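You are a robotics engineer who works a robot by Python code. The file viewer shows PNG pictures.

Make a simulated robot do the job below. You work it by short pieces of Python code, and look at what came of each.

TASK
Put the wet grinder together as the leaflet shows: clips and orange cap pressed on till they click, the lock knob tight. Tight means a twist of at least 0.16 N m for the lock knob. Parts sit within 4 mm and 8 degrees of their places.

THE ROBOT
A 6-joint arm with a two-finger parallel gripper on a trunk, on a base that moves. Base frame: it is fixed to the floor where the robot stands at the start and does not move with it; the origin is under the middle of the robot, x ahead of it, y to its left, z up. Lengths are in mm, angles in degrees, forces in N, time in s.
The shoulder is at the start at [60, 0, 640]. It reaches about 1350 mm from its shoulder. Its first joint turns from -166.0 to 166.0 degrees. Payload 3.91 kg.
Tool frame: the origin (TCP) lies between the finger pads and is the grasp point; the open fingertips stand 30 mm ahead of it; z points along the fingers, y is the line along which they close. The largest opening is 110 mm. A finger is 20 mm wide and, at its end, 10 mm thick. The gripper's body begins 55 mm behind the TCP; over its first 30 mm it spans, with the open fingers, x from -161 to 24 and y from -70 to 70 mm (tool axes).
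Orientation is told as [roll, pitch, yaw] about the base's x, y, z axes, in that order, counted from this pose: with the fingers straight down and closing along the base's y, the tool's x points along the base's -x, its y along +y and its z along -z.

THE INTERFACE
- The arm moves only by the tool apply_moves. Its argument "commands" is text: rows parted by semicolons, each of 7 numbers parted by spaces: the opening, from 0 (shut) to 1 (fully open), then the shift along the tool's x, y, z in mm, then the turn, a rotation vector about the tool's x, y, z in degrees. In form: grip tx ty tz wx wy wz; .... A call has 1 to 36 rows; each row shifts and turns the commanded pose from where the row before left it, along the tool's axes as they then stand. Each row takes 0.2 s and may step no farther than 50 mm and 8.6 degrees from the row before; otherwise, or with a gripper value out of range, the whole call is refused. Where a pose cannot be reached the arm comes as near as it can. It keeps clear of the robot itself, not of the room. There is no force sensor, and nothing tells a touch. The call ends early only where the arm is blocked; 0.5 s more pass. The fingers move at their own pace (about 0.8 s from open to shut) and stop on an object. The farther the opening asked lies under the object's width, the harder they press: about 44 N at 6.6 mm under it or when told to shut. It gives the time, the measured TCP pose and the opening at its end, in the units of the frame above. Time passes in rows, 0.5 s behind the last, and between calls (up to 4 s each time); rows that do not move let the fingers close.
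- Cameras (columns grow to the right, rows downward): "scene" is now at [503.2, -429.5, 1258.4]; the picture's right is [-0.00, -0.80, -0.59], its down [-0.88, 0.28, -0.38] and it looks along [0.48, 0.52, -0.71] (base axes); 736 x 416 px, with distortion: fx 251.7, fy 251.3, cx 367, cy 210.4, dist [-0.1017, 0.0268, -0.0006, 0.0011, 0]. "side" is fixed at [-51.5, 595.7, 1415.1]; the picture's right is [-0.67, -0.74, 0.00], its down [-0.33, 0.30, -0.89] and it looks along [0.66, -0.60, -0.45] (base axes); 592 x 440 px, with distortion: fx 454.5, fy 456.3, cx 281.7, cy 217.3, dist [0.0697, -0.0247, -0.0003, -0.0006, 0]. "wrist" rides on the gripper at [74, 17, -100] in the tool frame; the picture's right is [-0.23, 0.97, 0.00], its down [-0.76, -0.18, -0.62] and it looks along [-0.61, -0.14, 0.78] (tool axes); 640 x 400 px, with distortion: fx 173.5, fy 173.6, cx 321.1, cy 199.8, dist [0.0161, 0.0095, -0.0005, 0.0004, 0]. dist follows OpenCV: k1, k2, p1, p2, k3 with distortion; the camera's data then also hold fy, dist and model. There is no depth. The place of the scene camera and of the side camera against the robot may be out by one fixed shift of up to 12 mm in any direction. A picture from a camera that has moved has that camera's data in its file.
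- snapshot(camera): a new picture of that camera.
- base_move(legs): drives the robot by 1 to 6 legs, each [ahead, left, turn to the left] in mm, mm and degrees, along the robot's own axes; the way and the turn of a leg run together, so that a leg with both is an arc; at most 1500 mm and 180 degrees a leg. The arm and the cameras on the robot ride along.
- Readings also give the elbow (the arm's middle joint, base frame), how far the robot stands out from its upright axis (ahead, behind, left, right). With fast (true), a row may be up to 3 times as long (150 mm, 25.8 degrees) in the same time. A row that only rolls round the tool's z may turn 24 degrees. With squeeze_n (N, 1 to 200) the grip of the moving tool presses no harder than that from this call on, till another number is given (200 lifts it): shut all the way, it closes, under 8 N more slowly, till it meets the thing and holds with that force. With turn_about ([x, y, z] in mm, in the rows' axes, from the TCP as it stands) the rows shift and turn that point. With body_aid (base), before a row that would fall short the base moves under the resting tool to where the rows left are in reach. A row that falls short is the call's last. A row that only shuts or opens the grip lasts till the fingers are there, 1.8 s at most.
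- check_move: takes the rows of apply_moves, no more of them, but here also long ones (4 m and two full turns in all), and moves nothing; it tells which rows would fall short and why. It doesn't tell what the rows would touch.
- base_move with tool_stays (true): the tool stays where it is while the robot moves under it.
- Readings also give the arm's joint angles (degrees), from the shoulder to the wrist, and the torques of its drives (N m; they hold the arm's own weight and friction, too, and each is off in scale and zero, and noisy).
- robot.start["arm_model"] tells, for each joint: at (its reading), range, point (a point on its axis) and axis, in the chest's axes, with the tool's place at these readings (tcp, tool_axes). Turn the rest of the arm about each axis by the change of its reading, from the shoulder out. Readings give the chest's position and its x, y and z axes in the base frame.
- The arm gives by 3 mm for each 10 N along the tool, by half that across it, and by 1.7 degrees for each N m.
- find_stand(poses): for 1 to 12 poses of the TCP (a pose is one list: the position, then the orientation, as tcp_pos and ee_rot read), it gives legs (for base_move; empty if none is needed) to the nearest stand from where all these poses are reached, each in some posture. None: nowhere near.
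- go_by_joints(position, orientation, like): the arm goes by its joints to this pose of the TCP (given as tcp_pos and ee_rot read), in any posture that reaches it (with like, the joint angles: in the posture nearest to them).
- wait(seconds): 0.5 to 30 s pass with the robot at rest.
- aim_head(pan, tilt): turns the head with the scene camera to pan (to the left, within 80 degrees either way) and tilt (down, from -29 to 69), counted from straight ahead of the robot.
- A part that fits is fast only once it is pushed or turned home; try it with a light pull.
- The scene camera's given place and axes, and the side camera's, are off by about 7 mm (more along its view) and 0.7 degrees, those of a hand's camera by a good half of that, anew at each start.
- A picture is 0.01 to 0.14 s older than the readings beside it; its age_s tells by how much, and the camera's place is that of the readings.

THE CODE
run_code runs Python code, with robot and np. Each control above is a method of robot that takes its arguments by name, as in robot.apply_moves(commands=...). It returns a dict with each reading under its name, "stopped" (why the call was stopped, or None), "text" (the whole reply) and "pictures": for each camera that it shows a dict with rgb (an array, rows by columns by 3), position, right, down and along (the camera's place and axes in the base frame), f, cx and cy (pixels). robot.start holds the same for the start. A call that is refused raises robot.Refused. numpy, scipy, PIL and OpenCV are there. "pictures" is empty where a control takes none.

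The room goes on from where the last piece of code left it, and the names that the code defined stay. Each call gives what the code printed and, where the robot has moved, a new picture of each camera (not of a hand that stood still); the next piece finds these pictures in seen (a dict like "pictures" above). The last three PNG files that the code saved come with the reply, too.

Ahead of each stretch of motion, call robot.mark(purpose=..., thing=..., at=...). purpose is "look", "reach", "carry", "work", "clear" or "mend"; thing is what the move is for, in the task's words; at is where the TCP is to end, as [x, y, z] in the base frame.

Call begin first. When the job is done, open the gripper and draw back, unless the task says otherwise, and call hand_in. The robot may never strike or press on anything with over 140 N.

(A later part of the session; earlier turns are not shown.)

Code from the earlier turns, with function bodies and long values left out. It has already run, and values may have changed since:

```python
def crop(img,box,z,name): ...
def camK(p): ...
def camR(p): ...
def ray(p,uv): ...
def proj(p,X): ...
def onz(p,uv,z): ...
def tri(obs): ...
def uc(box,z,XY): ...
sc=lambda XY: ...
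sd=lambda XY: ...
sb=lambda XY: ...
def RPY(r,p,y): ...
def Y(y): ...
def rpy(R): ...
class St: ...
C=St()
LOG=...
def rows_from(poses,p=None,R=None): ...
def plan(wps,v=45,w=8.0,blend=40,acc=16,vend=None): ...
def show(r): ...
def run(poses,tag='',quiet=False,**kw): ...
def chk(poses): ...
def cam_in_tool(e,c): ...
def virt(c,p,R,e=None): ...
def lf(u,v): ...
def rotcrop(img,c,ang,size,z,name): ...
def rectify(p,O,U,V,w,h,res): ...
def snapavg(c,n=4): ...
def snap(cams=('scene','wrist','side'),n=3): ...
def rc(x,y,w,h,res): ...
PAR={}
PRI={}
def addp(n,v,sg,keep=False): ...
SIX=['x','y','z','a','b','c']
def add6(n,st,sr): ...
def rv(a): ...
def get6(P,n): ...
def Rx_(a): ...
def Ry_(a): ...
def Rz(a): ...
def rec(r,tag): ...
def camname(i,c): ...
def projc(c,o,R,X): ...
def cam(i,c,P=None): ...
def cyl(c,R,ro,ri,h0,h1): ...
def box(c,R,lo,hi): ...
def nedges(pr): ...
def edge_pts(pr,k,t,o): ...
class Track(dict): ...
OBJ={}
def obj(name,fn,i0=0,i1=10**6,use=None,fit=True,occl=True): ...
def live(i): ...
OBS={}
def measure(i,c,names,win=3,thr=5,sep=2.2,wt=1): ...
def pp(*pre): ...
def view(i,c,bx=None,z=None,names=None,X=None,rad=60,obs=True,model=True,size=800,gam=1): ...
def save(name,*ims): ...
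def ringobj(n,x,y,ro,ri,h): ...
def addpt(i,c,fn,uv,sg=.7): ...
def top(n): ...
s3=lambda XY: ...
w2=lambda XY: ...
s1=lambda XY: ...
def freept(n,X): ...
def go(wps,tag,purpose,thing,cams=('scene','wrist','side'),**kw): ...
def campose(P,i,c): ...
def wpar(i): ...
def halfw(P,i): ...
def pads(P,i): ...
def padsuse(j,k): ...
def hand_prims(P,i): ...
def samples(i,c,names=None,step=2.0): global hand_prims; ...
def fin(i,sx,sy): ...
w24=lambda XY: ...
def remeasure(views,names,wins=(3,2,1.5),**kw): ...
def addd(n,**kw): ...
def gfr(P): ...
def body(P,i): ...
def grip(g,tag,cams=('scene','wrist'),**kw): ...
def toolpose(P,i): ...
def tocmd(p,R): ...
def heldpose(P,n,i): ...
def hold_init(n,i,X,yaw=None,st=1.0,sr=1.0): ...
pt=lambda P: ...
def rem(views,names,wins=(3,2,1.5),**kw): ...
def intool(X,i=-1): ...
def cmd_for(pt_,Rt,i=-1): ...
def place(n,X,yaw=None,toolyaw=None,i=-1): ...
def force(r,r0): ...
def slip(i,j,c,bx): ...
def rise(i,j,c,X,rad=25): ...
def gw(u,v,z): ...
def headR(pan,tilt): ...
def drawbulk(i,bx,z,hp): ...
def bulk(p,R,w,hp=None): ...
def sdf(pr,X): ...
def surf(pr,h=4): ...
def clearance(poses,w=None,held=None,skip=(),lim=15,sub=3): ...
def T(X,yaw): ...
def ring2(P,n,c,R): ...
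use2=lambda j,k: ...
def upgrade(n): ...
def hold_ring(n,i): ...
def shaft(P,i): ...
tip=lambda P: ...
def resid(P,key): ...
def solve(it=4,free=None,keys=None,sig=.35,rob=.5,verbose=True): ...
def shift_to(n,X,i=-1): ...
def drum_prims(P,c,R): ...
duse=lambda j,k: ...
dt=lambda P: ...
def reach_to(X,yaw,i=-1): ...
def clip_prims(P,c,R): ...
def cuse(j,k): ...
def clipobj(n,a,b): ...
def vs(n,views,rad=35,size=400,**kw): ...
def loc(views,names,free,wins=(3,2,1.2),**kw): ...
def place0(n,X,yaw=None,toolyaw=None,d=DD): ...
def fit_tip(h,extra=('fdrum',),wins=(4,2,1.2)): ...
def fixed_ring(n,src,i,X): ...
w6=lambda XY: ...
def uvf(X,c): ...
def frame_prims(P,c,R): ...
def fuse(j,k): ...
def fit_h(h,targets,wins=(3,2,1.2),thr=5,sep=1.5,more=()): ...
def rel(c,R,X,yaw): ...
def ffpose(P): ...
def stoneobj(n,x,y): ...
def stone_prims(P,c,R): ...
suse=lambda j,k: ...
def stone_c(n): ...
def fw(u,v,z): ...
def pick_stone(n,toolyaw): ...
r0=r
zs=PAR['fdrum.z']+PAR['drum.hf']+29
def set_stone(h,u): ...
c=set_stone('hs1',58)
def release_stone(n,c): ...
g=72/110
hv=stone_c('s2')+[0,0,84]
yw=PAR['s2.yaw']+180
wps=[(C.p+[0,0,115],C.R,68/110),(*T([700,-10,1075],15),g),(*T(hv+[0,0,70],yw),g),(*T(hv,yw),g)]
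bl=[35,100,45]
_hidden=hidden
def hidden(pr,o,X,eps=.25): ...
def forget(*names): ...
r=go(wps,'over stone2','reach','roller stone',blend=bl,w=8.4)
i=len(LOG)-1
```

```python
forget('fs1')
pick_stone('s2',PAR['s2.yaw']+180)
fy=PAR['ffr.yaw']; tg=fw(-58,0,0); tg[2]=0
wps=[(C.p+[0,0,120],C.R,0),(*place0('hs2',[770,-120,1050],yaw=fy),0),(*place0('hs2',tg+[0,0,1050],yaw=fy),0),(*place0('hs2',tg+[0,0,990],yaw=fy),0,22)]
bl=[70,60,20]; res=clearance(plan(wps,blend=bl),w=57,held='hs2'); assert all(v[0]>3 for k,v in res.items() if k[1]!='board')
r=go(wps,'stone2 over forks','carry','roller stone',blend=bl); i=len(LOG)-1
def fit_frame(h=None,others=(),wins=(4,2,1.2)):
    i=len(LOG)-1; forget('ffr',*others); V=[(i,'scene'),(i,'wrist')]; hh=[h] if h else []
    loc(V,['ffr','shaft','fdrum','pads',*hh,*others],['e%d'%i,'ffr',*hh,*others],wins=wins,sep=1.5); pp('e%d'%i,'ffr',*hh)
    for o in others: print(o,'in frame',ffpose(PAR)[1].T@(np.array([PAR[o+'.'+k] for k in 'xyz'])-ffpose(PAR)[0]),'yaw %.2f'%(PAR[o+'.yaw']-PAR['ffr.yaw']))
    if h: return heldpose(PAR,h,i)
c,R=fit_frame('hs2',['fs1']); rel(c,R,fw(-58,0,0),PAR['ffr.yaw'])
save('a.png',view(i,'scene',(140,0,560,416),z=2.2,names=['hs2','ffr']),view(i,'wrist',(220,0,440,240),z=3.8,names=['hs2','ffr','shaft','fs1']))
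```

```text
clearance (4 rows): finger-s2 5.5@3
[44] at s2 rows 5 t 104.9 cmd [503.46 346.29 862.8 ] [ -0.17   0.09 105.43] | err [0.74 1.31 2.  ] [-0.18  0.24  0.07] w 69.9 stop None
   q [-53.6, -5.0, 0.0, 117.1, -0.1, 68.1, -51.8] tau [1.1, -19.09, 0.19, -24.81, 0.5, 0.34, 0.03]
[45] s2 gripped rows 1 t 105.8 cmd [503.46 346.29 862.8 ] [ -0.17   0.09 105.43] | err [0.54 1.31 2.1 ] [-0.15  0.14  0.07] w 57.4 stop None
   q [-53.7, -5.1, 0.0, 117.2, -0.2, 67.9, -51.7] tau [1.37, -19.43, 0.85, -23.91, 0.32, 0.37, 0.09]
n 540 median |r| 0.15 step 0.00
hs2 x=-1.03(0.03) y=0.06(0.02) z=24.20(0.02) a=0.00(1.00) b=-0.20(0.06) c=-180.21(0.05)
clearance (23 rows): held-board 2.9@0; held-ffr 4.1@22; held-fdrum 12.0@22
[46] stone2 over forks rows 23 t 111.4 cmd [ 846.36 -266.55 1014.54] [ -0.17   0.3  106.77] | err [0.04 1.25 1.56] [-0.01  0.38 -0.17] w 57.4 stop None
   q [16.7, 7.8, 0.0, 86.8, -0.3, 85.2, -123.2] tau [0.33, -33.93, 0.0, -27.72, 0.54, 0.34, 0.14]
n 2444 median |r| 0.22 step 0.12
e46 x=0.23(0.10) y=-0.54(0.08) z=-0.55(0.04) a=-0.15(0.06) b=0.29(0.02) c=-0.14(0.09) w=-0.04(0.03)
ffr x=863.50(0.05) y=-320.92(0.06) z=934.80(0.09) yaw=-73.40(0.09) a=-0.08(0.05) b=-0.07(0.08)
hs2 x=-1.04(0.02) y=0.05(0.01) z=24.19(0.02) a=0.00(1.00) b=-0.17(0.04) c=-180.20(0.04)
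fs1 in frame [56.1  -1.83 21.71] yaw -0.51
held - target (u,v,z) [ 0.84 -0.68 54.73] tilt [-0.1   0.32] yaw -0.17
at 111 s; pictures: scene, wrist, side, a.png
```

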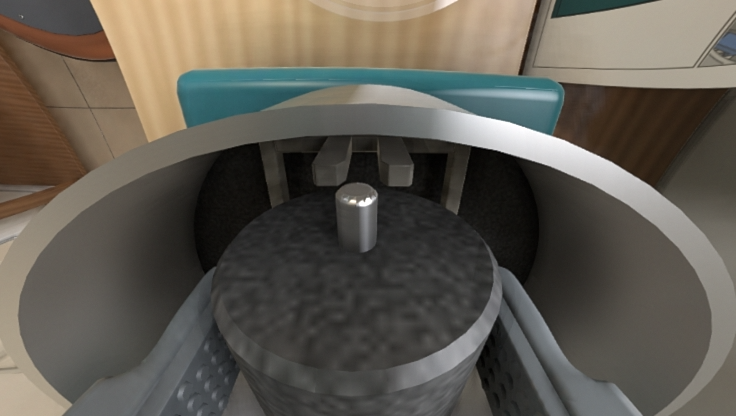

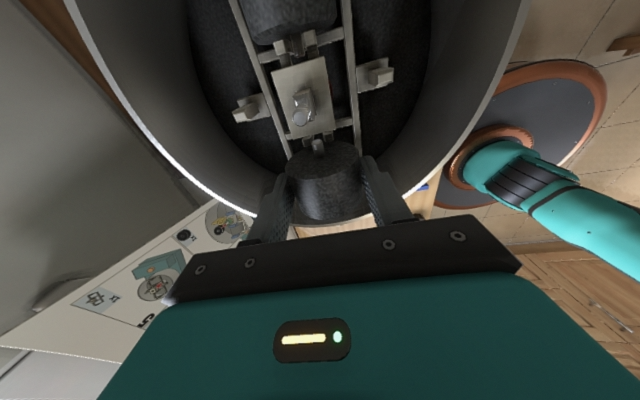

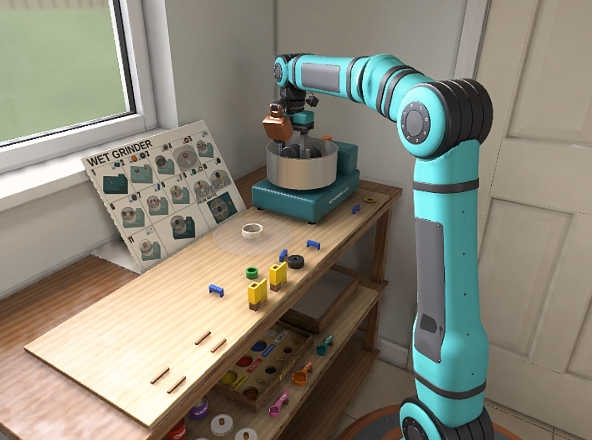

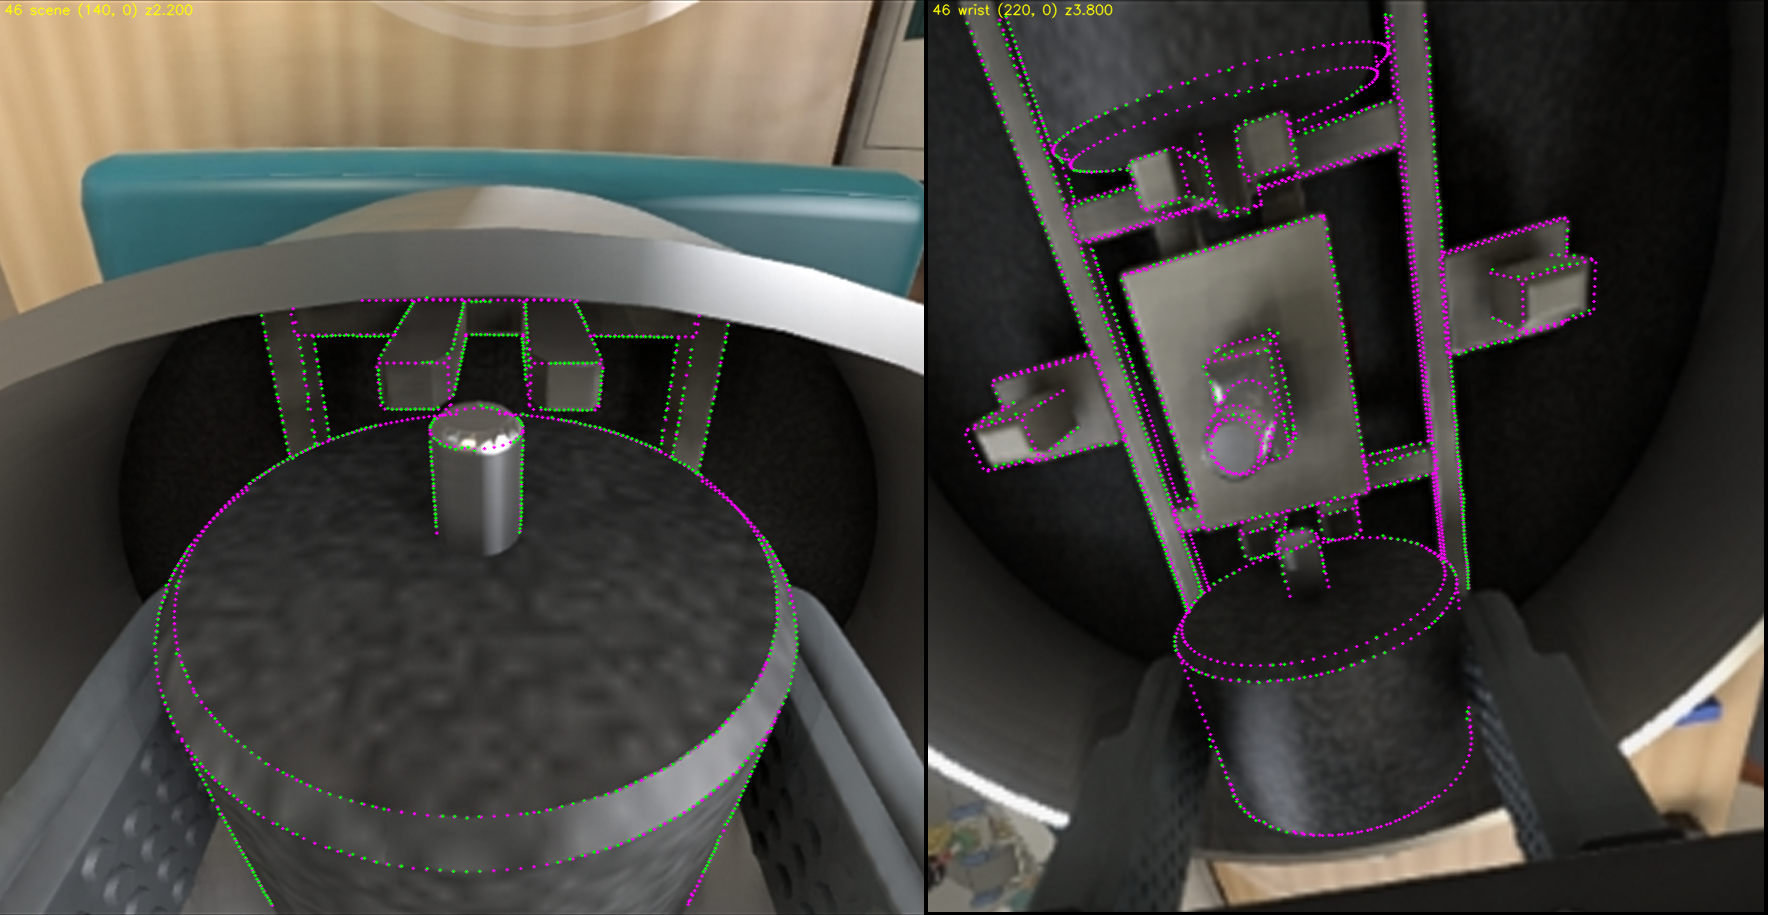

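```python
forget('fs1'); X=fw(57.3,0,14.6)
addd('fs1',x=(X[0],1),y=(X[1],1),z=(X[2],.7),yaw=(PAR['ffr.yaw'],1),b=(0,.5))
r0=r; zs=949.8
def set_stone(h,u):
    tg=fw(u,0,0); tg[2]=0
    wps=[(shift_to(h,tg+[0,0,980]),C.R,0,7),(shift_to(h,tg+[0,0,zs+.3]),C.R,0,10)]
    res=clearance(plan(wps,v=10,acc=6,blend=2),w=57,held=h); assert all(v[0]>5 for k,v in res.items() if k[0] in('head','palm','wcam'))
    r=go(wps,'stone down','carry','roller stone',v=10,acc=6,blend=2); force(r,r0)
    c,R=fit_frame(h); rel(c,R,fw(u,0,0),PAR['ffr.yaw']); return c
c=set_stone('hs2',-58)
```

```text
clearance (6 rows): held-ffr 0.7@5; held-fdrum 1.4@5; finger-ffr 2.6@5; held-fred 9.9@5
[47] stone down rows 6 t 113.0 cmd [ 846.9  -265.58  975.18] [ -0.17   0.3  106.77] | err [0.1  2.08 2.42] [-0.01  0.38 -0.17] w 57.4 stop None
   q [16.5, 7.9, 0.0, 90.6, -0.3, 81.2, -123.0] tau [0.44, -34.7, 0.22, -26.73, 0.49, 0.21, 0.09]
   force up: elbow 1.8 N, shoulder -1.1 N
n 2363 median |r| 0.20 step 0.02
e47 x=0.67(0.10) y=-0.27(0.03) z=0.43(0.05) a=-0.26(0.03) b=0.04(0.02) c=-0.10(0.09) w=0.03(0.13)
ffr x=863.82(0.04) y=-321.58(0.04) z=934.79(0.08) yaw=-73.46(0.10) a=0.33(0.05) b=-0.15(0.06)
hs2 x=-1.04(0.02) y=0.05(0.01) z=24.19(0.02) a=0.00(1.00) b=-0.17(0.04) c=-180.20(0.04)
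held - target (u,v,z) [-0.77  0.4  16.44] tilt [-0.27  0.11] yaw -0.07
at 113 s; pictures: scene, wrist, side
```

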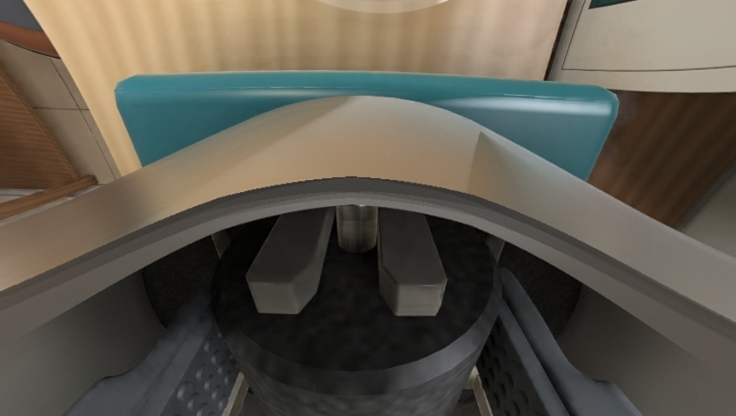

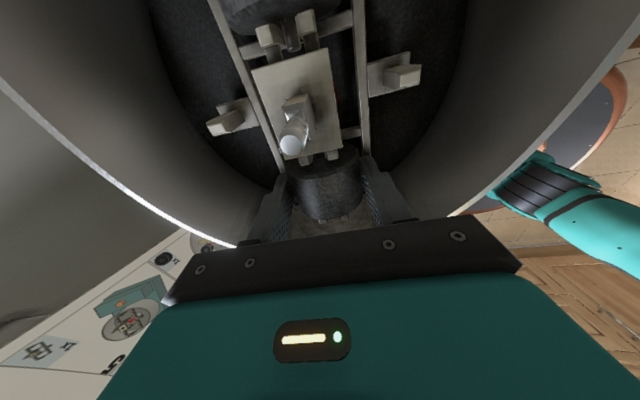

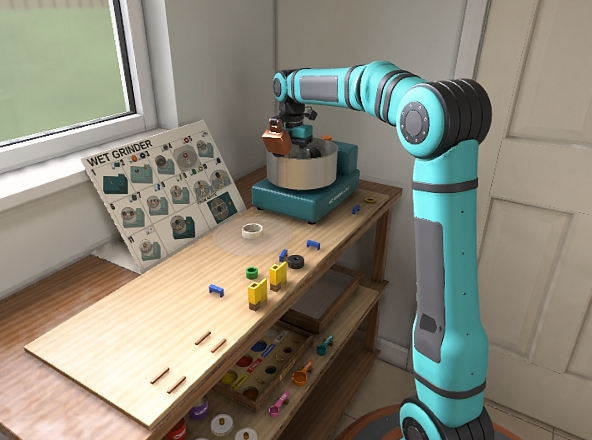

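```python
robot.mark(purpose='clear',thing='roller stone',at=C.p.tolist())
r=run([(C.p+[0,0,-1],C.R,68/110)],'s2 released'); snap(); i=len(LOG)-1
OBJ['hs2']['i1']=i-1; addd('fs2',x=(c[0],1),y=(c[1],1),z=(949.6,.7),yaw=(PAR['ffr.yaw'],1),b=(0,.5))
obj('fs2',lambda P,k:stone_prims(P,[P['fs2.x'],P['fs2.y'],P['fs2.z']],Rz(P['fs2.yaw'])@Ry_(P['fs2.b'])),i0=i,use=suse)
fit_frame()
def clip_grasp(n,toolyaw,dx):
    c=np.array([PAR[n+'.x'],PAR[n+'.y'],PAR['board.z']]); Rt=Y(toolyaw); return c-Rt@np.array([dx,0,39.7])
g=46/110; yw=PAR['cD.yaw']+270; gp=clip_grasp('cD',yw,3)
wps=[(C.p+[0,0,85],C.R,66/110),(*T([690,70,1020],yw),g),(*T(gp+[0,0,70],yw),g),(*tocmd(gp-[.4,.4,.4],Y(yw)),g,18)]
bl=[30,70,35]; res=clearance(plan(wps,blend=bl)); assert all(v[0]>3 for k,v in res.items())
r=go(wps,'at cD','reach','blue clip',blend=bl,cams=('scene','wrist')); i=len(LOG)-1
loc([(i,'scene'),(i,'wrist')],['cD','pads','green'],['e%d'%i],wins=(5,3),sep=1.5); loc([(i,'scene'),(i,'wrist')],['cD','pads','green'],['e%d'%i,'cD','clip'],wins=(2,1.2),sep=1.5); pp('e%d'%i,'cD','clip'); print(intool([PAR['cD.x'],PAR['cD.y'],PAR['board.z']]))
save('a.png',view(i,'scene',(240,160,480,380),z=3.6,names=['cD','pads']),view(i,'wrist',(280,130,370,215),z=9,names=['cD','pads']))
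```

```text
[48] s2 released rows 1 t 113.8 cmd [ 846.9  -265.58  974.18] [ -0.17   0.3  106.77] | err [0.4  2.08 1.82] [ 0.08  0.41 -0.17] w 68.2 stop None
   q [16.5, 8.0, 0.0, 90.7, -0.3, 81.1, -123.0] tau [1.74, -33.45, 0.36, -24.88, 0.53, 0.32, 0.12]
n 1443 median |r| 0.29 step 0.02
e48 x=0.40(0.10) y=-0.39(0.04) z=-0.05(0.05) a=-0.26(0.03) b=0.07(0.02) c=-0.12(0.09) w=-0.02(0.13)
ffr x=863.79(0.04) y=-321.61(0.04) z=934.80(0.08) yaw=-73.47(0.10) a=0.28(0.05) b=-0.14(0.05)
clearance (19 rows): finger-fs2 4.6@0; finger-ffr 4.8@0; finger-cD 5.3@18; finger-board 9.1@18
[49] at cD rows 19 t 118.6 cmd [651.53 146.63 849.64] [ -0.17   0.09 105.36] | err [0.87 3.27 2.66] [0.02 0.29 0.04] w 46.2 stop None
   q [-25.7, -6.0, 0.0, 119.5, 0.0, 66.4, -79.6] tau [0.9, -18.87, -0.02, -23.1, 0.43, 0.12, 0.04]
n 584 median |r| 0.39 step 0.05
n 2947 median |r| 0.18 step 0.07
e49 x=0.69(0.06) y=1.35(0.04) z=-0.28(0.04) a=-0.03(0.04) b=0.12(0.08) c=-0.02(0.05) w=0.06(0.02)
cD x=652.56(0.04) y=144.15(0.02) yaw=-164.64(0.09)
clip L=17.16(0.01) w=4.72(0.01) h=17.33(0.02) t=9.27(0.04) tl=3.25(0.04)
[ 3.87  0.45 39.02]
at 119 s; pictures: scene, wrist, side, a.png
```

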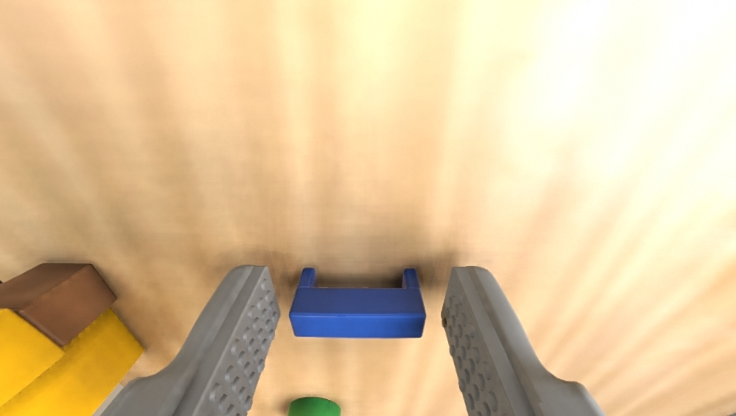

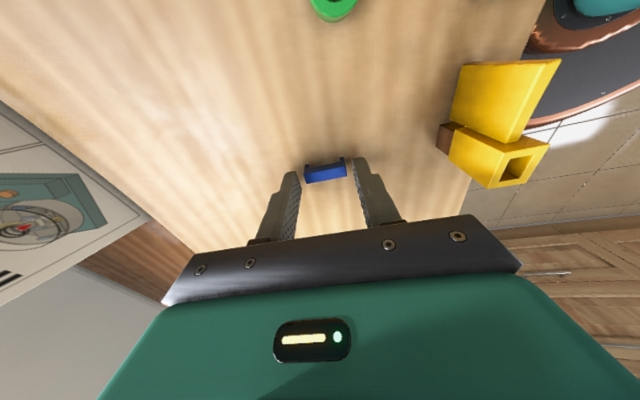

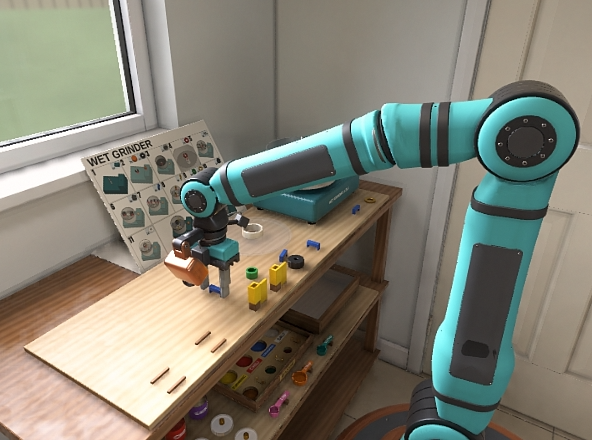

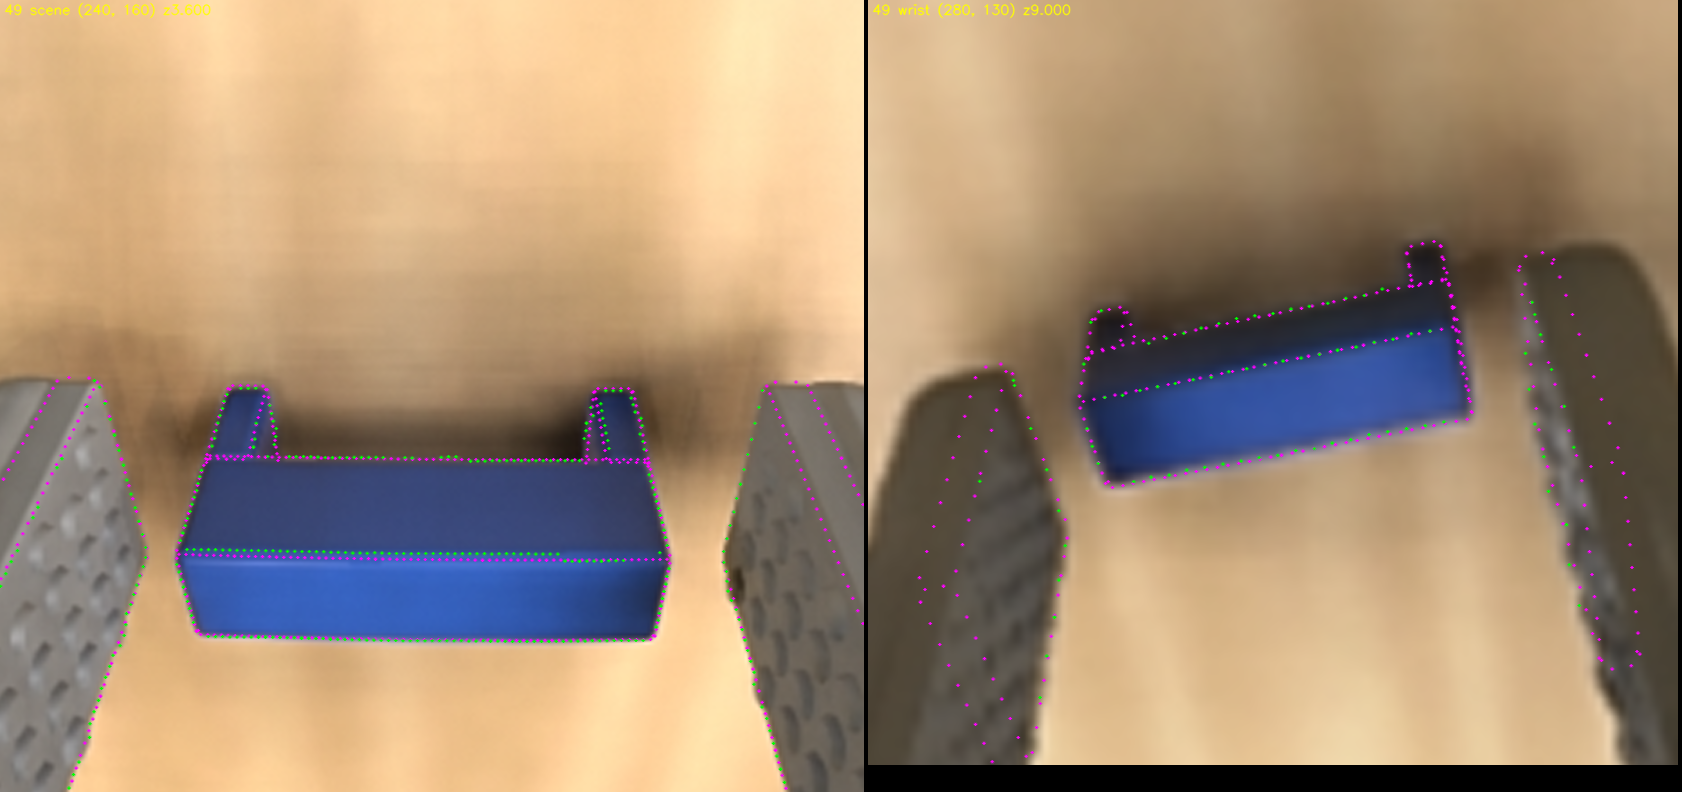

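```python
def grab_clip(n,dx):
    t=intool([PAR[n+'.x'],PAR[n+'.y'],PAR['board.z']]); d=t-[dx,0,39.9]; d[:2]=np.where(np.abs(d[:2])>.7,d[:2],0); d[2]=d[2] if abs(d[2])>.4 else 0
    P=([(C.p+C.R@d,C.R,C.g-3.5/110)] if np.abs(d).max()>0 else [])+[(C.p+C.R@d,C.R,0)]
    r=run(P,n+' gripped'); snap(('scene','wrist')); i=len(LOG)-1; assert 30<r['gripper_width']<36
    for k in SIX: PAR['e%d.%s'%(i,k)]=PAR['e%d.%s'%(i-1,k)]
    h='h'+n; OBJ[n]['i1']=i-1; hold_init(h,i,[PAR[n+'.x'],PAR[n+'.y'],PAR['board.z']],yaw=PAR[n+'.yaw'],sr=2); obj(h,lambda P,k:clip_prims(P,*heldpose(P,h,k)),i0=i,use=cuse)
    loc([(i,'scene'),(i,'wrist')],[h,'pads'],[h,'e%d'%i],wins=(6,4,2,1.2),sep=1.5); pp(h)
    save('b.png',view(i,'scene',(240,160,480,380),z=3,names=[h,'pads']),view(i,'wrist',(280,130,370,215),z=7.5,names=[h,'pads']))
def clip_yaw(h,toolyaw):
    """yaw of the clip on the fork that keeps the tool nearest to toolyaw"""
    best=None
    for a in(90,-90):
        y=PAR['ffr.yaw']+a; d=abs((rpy(place0(h,[0,0,0],yaw=y)[1])[2]-toolyaw+180)%360-180)
        if best is None or d<best[0]: best=(d,y)
    return best[1]
ZC=PAR['F.fz']-(PAR['clip.h']-PAR['clip.t']); print('seat above frame origin',ZC)
def carry_clip(h,u,toolyaw,via):
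    y=clip_yaw(h,toolyaw); tg=fw(u,0,ZC)
    wps=via+[(*place0(h,[tg[0],tg[1],1045 if u>0 else 1030],yaw=y),0),(*place0(h,tg+[0,0,14],yaw=y),0,20)]
    bl=[70]*len(via)+[22]; res=clearance(plan(wps,blend=bl,w=8.4),w=34,held=h); assert all(v[0]>2 for k,v in res.items() if k[1]!='board')
    r=go(wps,'clip over fork','carry','blue clip',blend=bl,w=8.4)
    c,R=fit_frame(h); rel(c,R,fw(u,0,ZC),clip_yaw(h,toolyaw)); i=len(LOG)-1
    save('a.png',view(i,'scene',(200,80,540,400),z=2.7,names=[h,'ffr'],gam=.7),view(i,'wrist',(250,40,410,220),z=4.8,names=[h,'ffr','shaft'],gam=.7)); return r
grab_clip('cD',3.2)
r=carry_clip('hcD',-30,105,[(C.p+[0,0,120],C.R,0),(*T([790,-130,1072],106),0)])
```

```text
seat above frame origin 29.686395577270922
[50] cD gripped rows 2 t 119.7 cmd [651.53 146.63 850.52] [ -0.17   0.09 105.36] | err [0.37 1.77 1.98] [-0.01  0.39  0.04] w 33.5 stop None
   q [-25.6, -5.9, 0.0, 119.4, 0.0, 66.6, -79.7] tau [2.12, -18.33, 0.37, -24.85, 0.56, 0.37, 0.05]
n 339 median |r| 0.24 step 0.01
hcD x=3.00(0.07) y=0.04(0.04) z=39.29(0.04) a=-0.09(0.26) b=0.11(0.27) c=89.97(0.30)
clearance (18 rows): finger-ffr 3.4@17; held-board 3.8@0; held-ffr 5.5@17; held-fs2 5.7@17; finger-fs2 12.6@17; finger-board 13.1@0
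[51] clip over fork rows 18 t 124.2 cmd [ 853.65 -289.93 1018.09] [ -0.26  -0.01 106.55] | err [ 1.25 -0.07  1.81] [ 0.   -0.04 -0.15] w 33.5 stop None
   q [18.6, 9.2, 0.0, 84.6, 0.3, 85.9, -124.9] tau [0.76, -33.6, 0.87, -24.78, 0.6, 0.28, 0.13]
n 1987 median |r| 0.34 step 0.11
e51 x=0.28(0.06) y=-1.00(0.09) z=0.11(0.05) a=-0.01(0.06) b=0.02(0.03) c=-0.13(0.09) w=0.10(0.02)
ffr x=863.48(0.04) y=-321.62(0.05) z=933.96(0.06) yaw=-73.39(0.09) a=-0.08(0.04) b=0.32(0.07)
hcD x=2.91(0.06) y=-0.03(0.03) z=39.29(0.03) a=-0.01(0.20) b=-0.07(0.21) c=89.89(0.23)
held - target (u,v,z) [ 0.    0.74 14.71] tilt [0.06 0.17] yaw -0.29
at 124 s; pictures: scene, wrist, side, b.png, a.png
```

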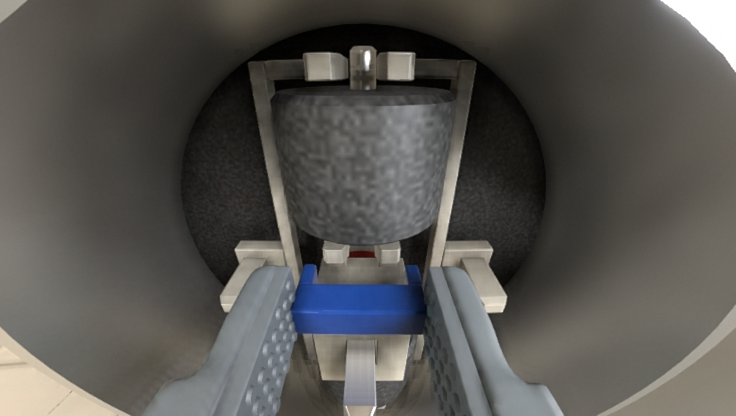

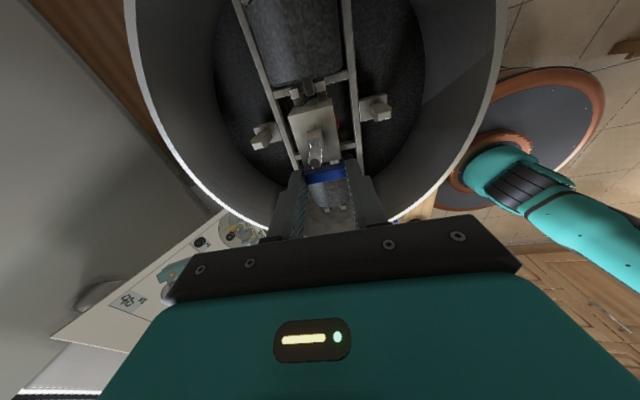

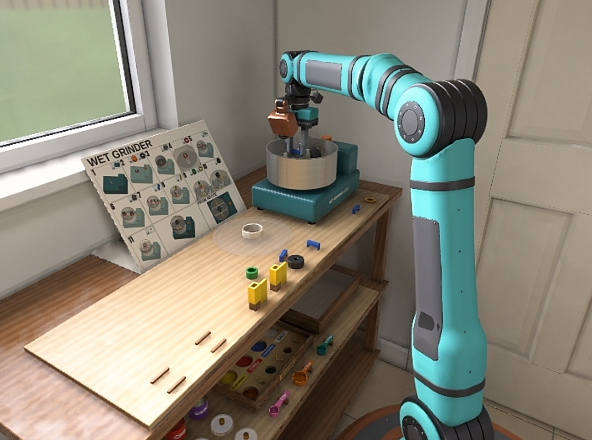

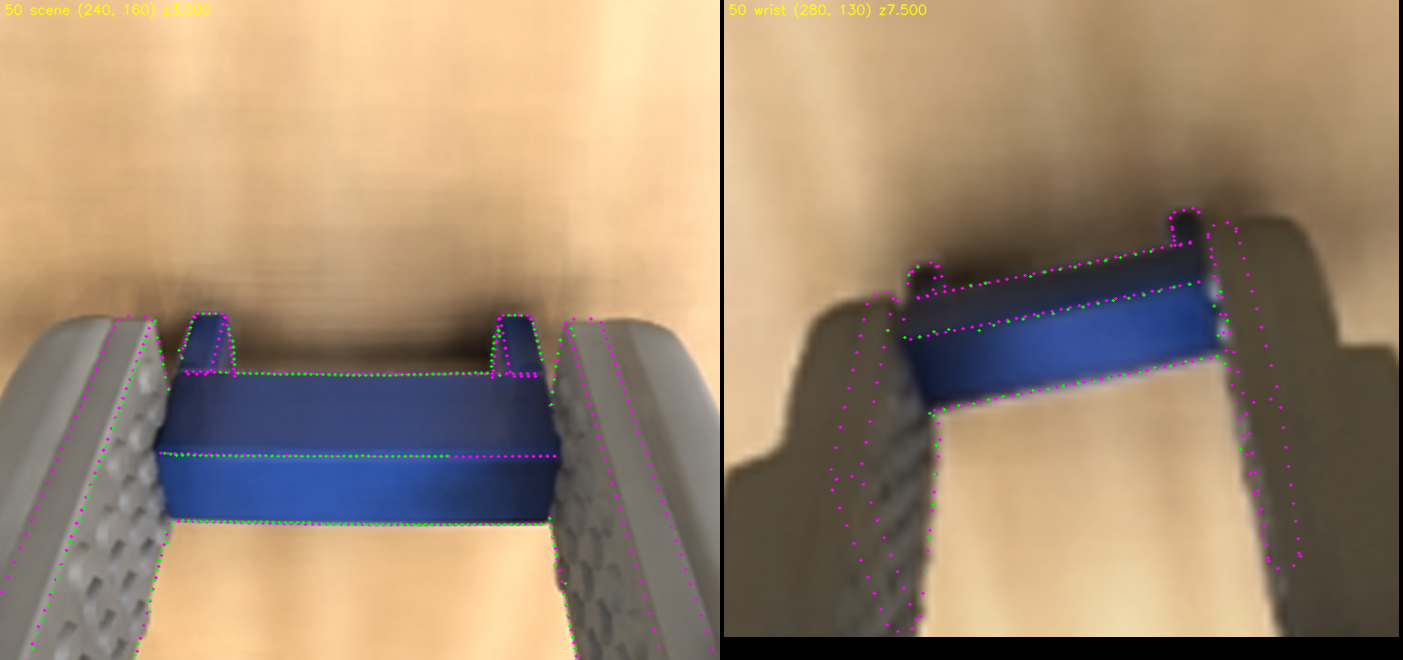

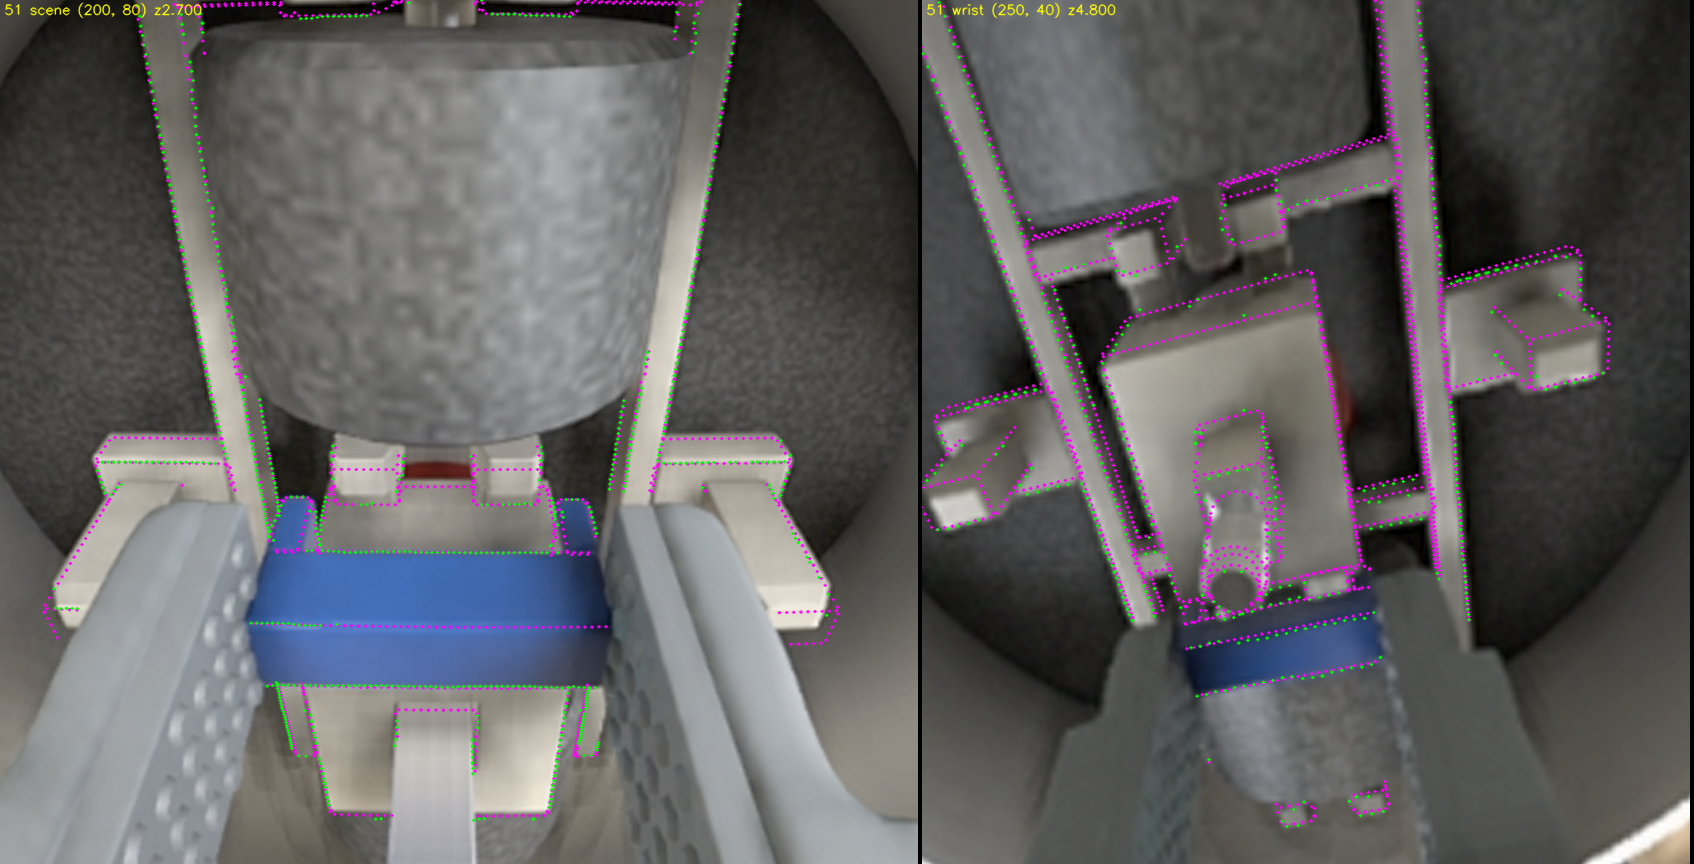

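```python
def fit_frame(h=None,others=(),wins=(6,4,3,2,1.2),thr=5):
    i=len(LOG)-1; forget('ffr',*others); V=[(i,'scene'),(i,'wrist')]; hh=[h] if h else []; fr=['e%d'%i,'ffr',*hh,*others]
    for win in wins:
        for a,c in V: measure(a,c,['ffr','shaft','fdrum','pads',*hh,*others],win,sep=1.5,thr=thr)
        ks=[k for k in OBS if k[0]==i or k[2] in hh]
        solve(3,free=lambda n:n.split('.')[0] in fr,keys=ks,rob=max(.5,win/3),verbose=win==wins[-1])
    pp('e%d'%i,'ffr',*hh)
    for o in others: print(o,'in frame',ffpose(PAR)[1].T@(np.array([PAR[o+'.'+k] for k in 'xyz'])-ffpose(PAR)[0]),'yaw %.2f'%(PAR[o+'.yaw']-PAR['ffr.yaw']))
    if h: return heldpose(PAR,h,i)
def vw(h,name='a.png',extra=()):
    i=len(LOG)-1; save(name,view(i,'scene',(200,20,540,400),z=2.4,names=[h,'ffr',*extra],gam=.7),view(i,'wrist',(250,20,410,220),z=4.5,names=[h,'ffr','shaft',*extra],gam=.7))
PAR['e51.z']+=.8;PAR['ffr.z']=934.8;PAR['ffr.b']=0
c,R=fit_frame('hcD',['fs2']); rel(c,R,fw(-30,0,ZC),clip_yaw('hcD',105)); vw('hcD',extra=['fs2'])
```

```text
n 2879 median |r| 0.24 step 0.02
e51 x=0.46(0.05) y=-1.78(0.06) z=0.93(0.02) a=0.03(0.04) b=-0.17(0.02) c=-0.14(0.09) w=0.12(0.02)
ffr x=863.63(0.03) y=-321.36(0.03) z=934.73(0.03) yaw=-73.46(0.09) a=-0.02(0.03) b=-0.11(0.05)
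hcD x=2.90(0.06) y=-0.03(0.03) z=39.29(0.03) a=-0.02(0.20) b=-0.09(0.21) c=89.87(0.23)
fs2 in frame [-58.81   0.56  15.29] yaw -0.01
held - target (u,v,z) [ 0.13  1.97 14.99] tilt [0.23 0.17] yaw -0.26
at 124 s; pictures: a.png
```

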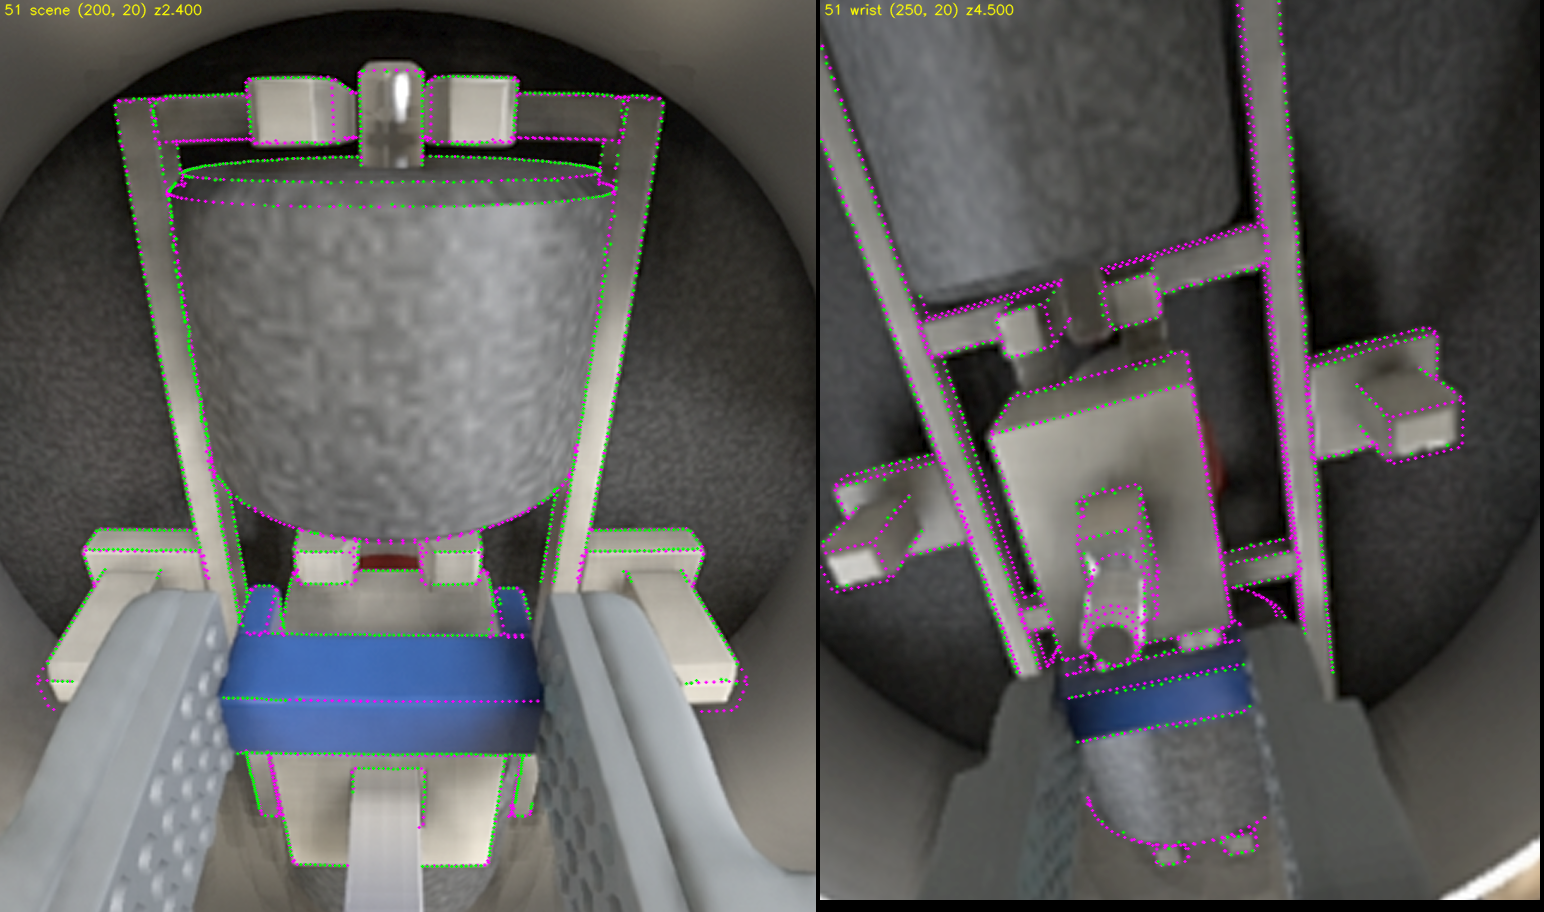

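```python
def shift_to(n,X,i=-1,k=.3):
    i=i%len(LOG); c,_=heldpose(PAR,n,i); t,_=get6(PAR,LOG[i]['pose'])
    return LOG[i]['p']+rv([PAR['W.a'],PAR['W.b'],0]).T@(np.array(X)-c+(1-k)*t)
r0=r; h='hcD'; u=-30
r=go([(shift_to(h,fw(u,0,ZC+10)),C.R,0,5),(shift_to(h,fw(u,0,ZC+3)),C.R,0,5)],'clip on fork','carry','blue clip',v=6,acc=5,blend=1.5); force(r,r0)
c,R=fit_frame(h); rel(c,R,fw(u,0,ZC),clip_yaw(h,105)); vw(h)
```

```text
[52] clip on fork rows 4 t 125.5 cmd [ 853.58 -289.26 1006.75] [ -0.26  -0.01 106.55] | err [1.52 1.36 1.65] [ 0.   -0.04 -0.15] w 33.5 stop None
   q [18.4, 9.1, 0.0, 85.9, 0.2, 84.6, -124.8] tau [0.48, -34.59, -0.09, -24.58, 0.45, 0.43, 0.11]
   force up: elbow 0.4 N, shoulder -1.4 N
n 2479 median |r| 0.24 step 0.01
e52 x=0.68(0.06) y=-0.01(0.08) z=0.03(0.06) a=-0.00(0.05) b=-0.20(0.03) c=-0.08(0.09) w=0.10(0.02)
ffr x=863.79(0.04) y=-321.42(0.05) z=934.58(0.06) yaw=-73.74(0.09) a=0.06(0.04) b=-0.24(0.06)
hcD x=2.85(0.05) y=-0.01(0.03) z=39.26(0.03) a=-0.13(0.18) b=-0.15(0.19) c=89.70(0.21)
held - target (u,v,z) [-0.42 -0.42  2.99] tilt [0.14 0.19] yaw -0.09
at 126 s; pictures: scene, wrist, side, a.png
```

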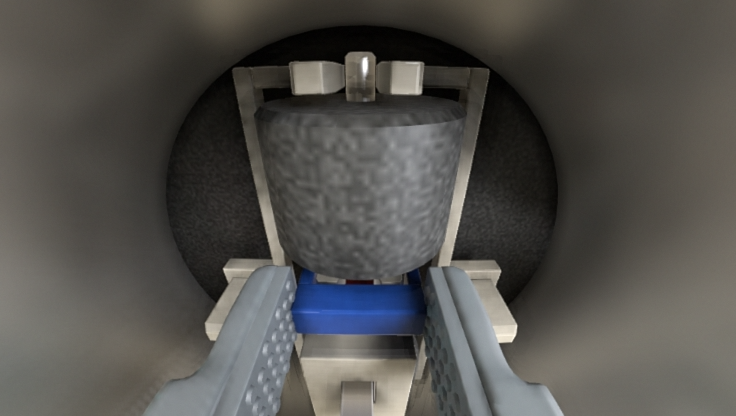

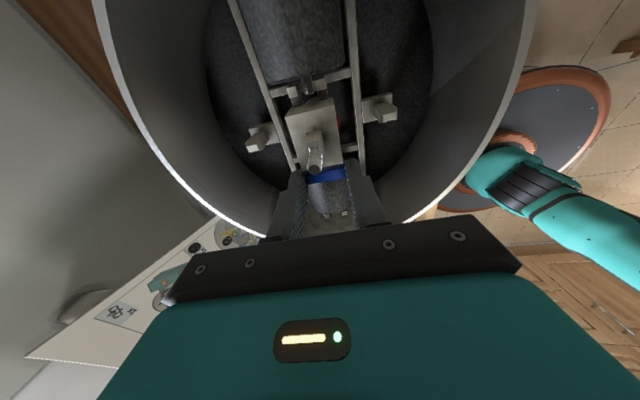

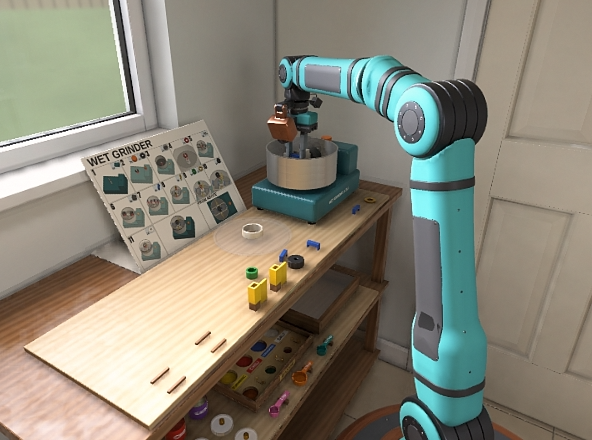

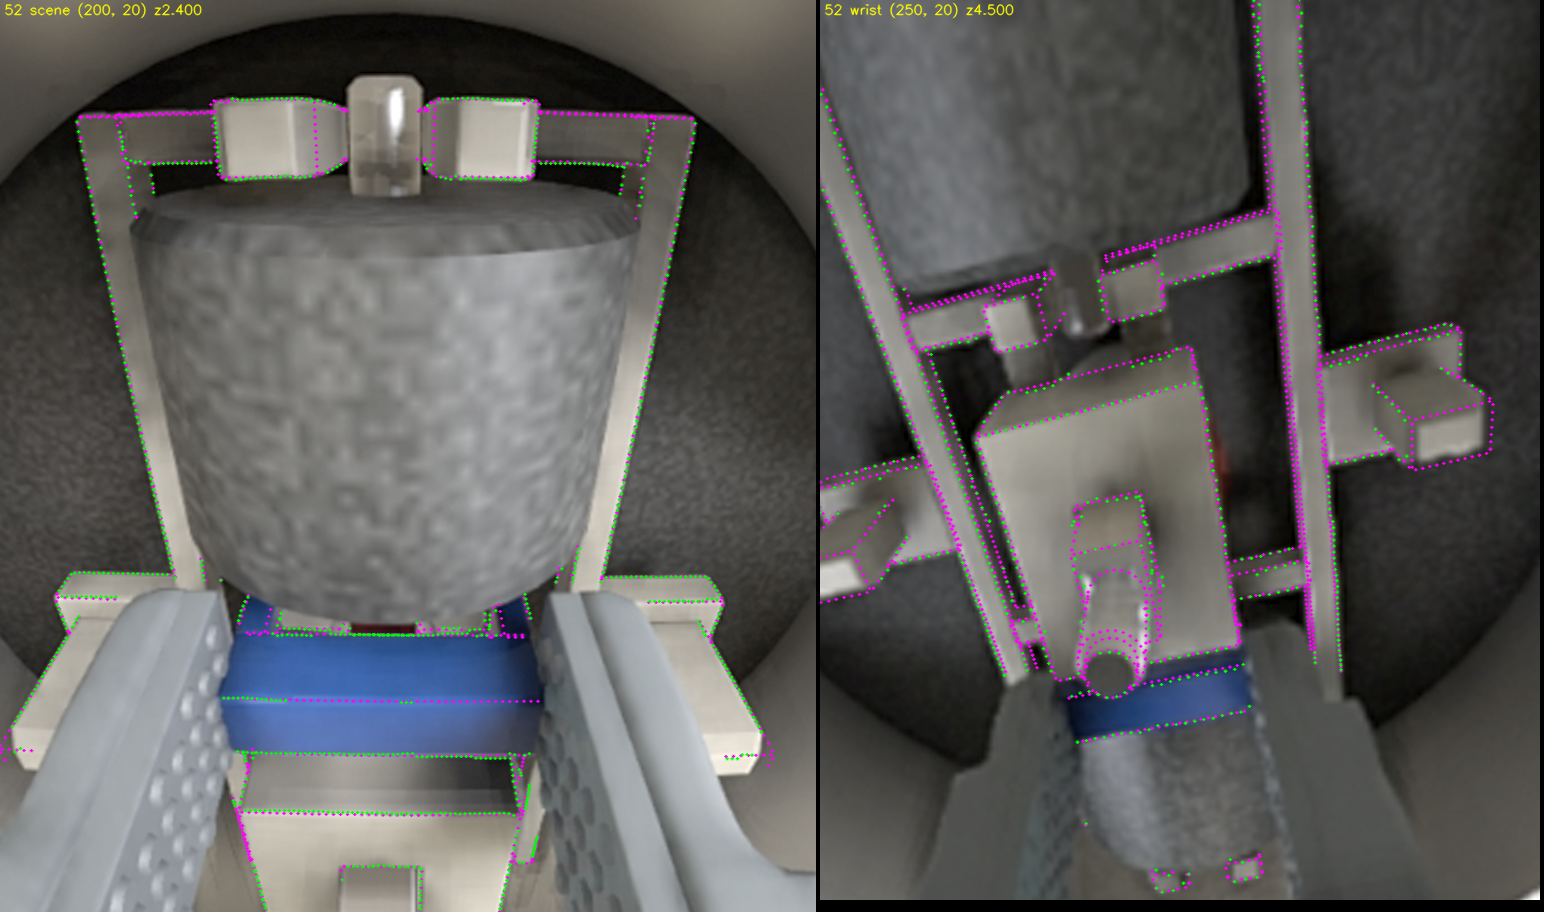

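```python
ps=shift_to(h,fw(u,0,ZC),k=.6)
r=go([(ps-[0,0,8.5],C.R,0)],'clip pressed','work','blue clip',v=5,acc=5); force(r,r0)
def refresh_held(h,i=-1):
    i=i%len(LOG)
    for k in [k for k in OBS if k[2]==h]: OBS.pop(k)
    for k in 'xyzabc': PRI[h+'.'+k]=(PAR[h+'.'+k],1.5 if k in 'xyz' else 3)
def fit_loaded(h,u,ty,dz=0,dzf=0):
    i=len(LOG)-1; refresh_held(h); PRI['e%d.z'%i]=(dz,6); PAR['e%d.z'%i]=dz
    for k in 'abc': PRI['e%d.%s'%(i,k)]=(0,.4)
    for k in 'xy': PAR['e%d.%s'%(i,k)]=PAR['e%d.%s'%(i-1,k)]
    c,R=fit_frame(h); cf,Rf=ffpose(PAR); d=Rf.T@(c-fw(u,0,ZC)); print('clip - seat in the frame (u,v,z)',d); vw(h); return d
e=np.array(r['tcp_pos'])-C.p; d=fit_loaded(h,u,105,dz=e[2]-1.6)
```

```text
[53] clip pressed rows 4 t 126.6 cmd [ 853.58 -289.78  995.27] [ -0.26  -0.01 106.55] | err [-0.68  1.78  8.63] [-0.52 -0.4   0.05] w 33.5 stop None
   q [18.3, 9.0, 0.0, 86.4, -0.1, 83.7, -124.7] tau [1.37, -22.84, 0.8, -14.42, 0.63, 0.97, 0.08]
   force up: elbow 18.7 N, shoulder 15.6 N
n 1959 median |r| 0.24 step 0.25
e53 x=-0.02(0.07) y=0.01(0.09) z=8.47(0.06) a=-0.51(0.05) b=-0.64(0.03) c=0.06(0.11) w=0.08(0.02)
ffr x=864.21(0.04) y=-322.46(0.05) z=934.68(0.06) yaw=-73.60(0.11) a=0.59(0.04) b=-1.59(0.06)
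hcD x=3.50(0.15) y=-0.76(0.08) z=39.30(0.08) a=2.58(0.52) b=3.16(0.40) c=93.51(0.60)
clip - seat in the frame (u,v,z) [0.5  0.77 0.56]
at 127 s; pictures: scene, wrist, side, a.png
```

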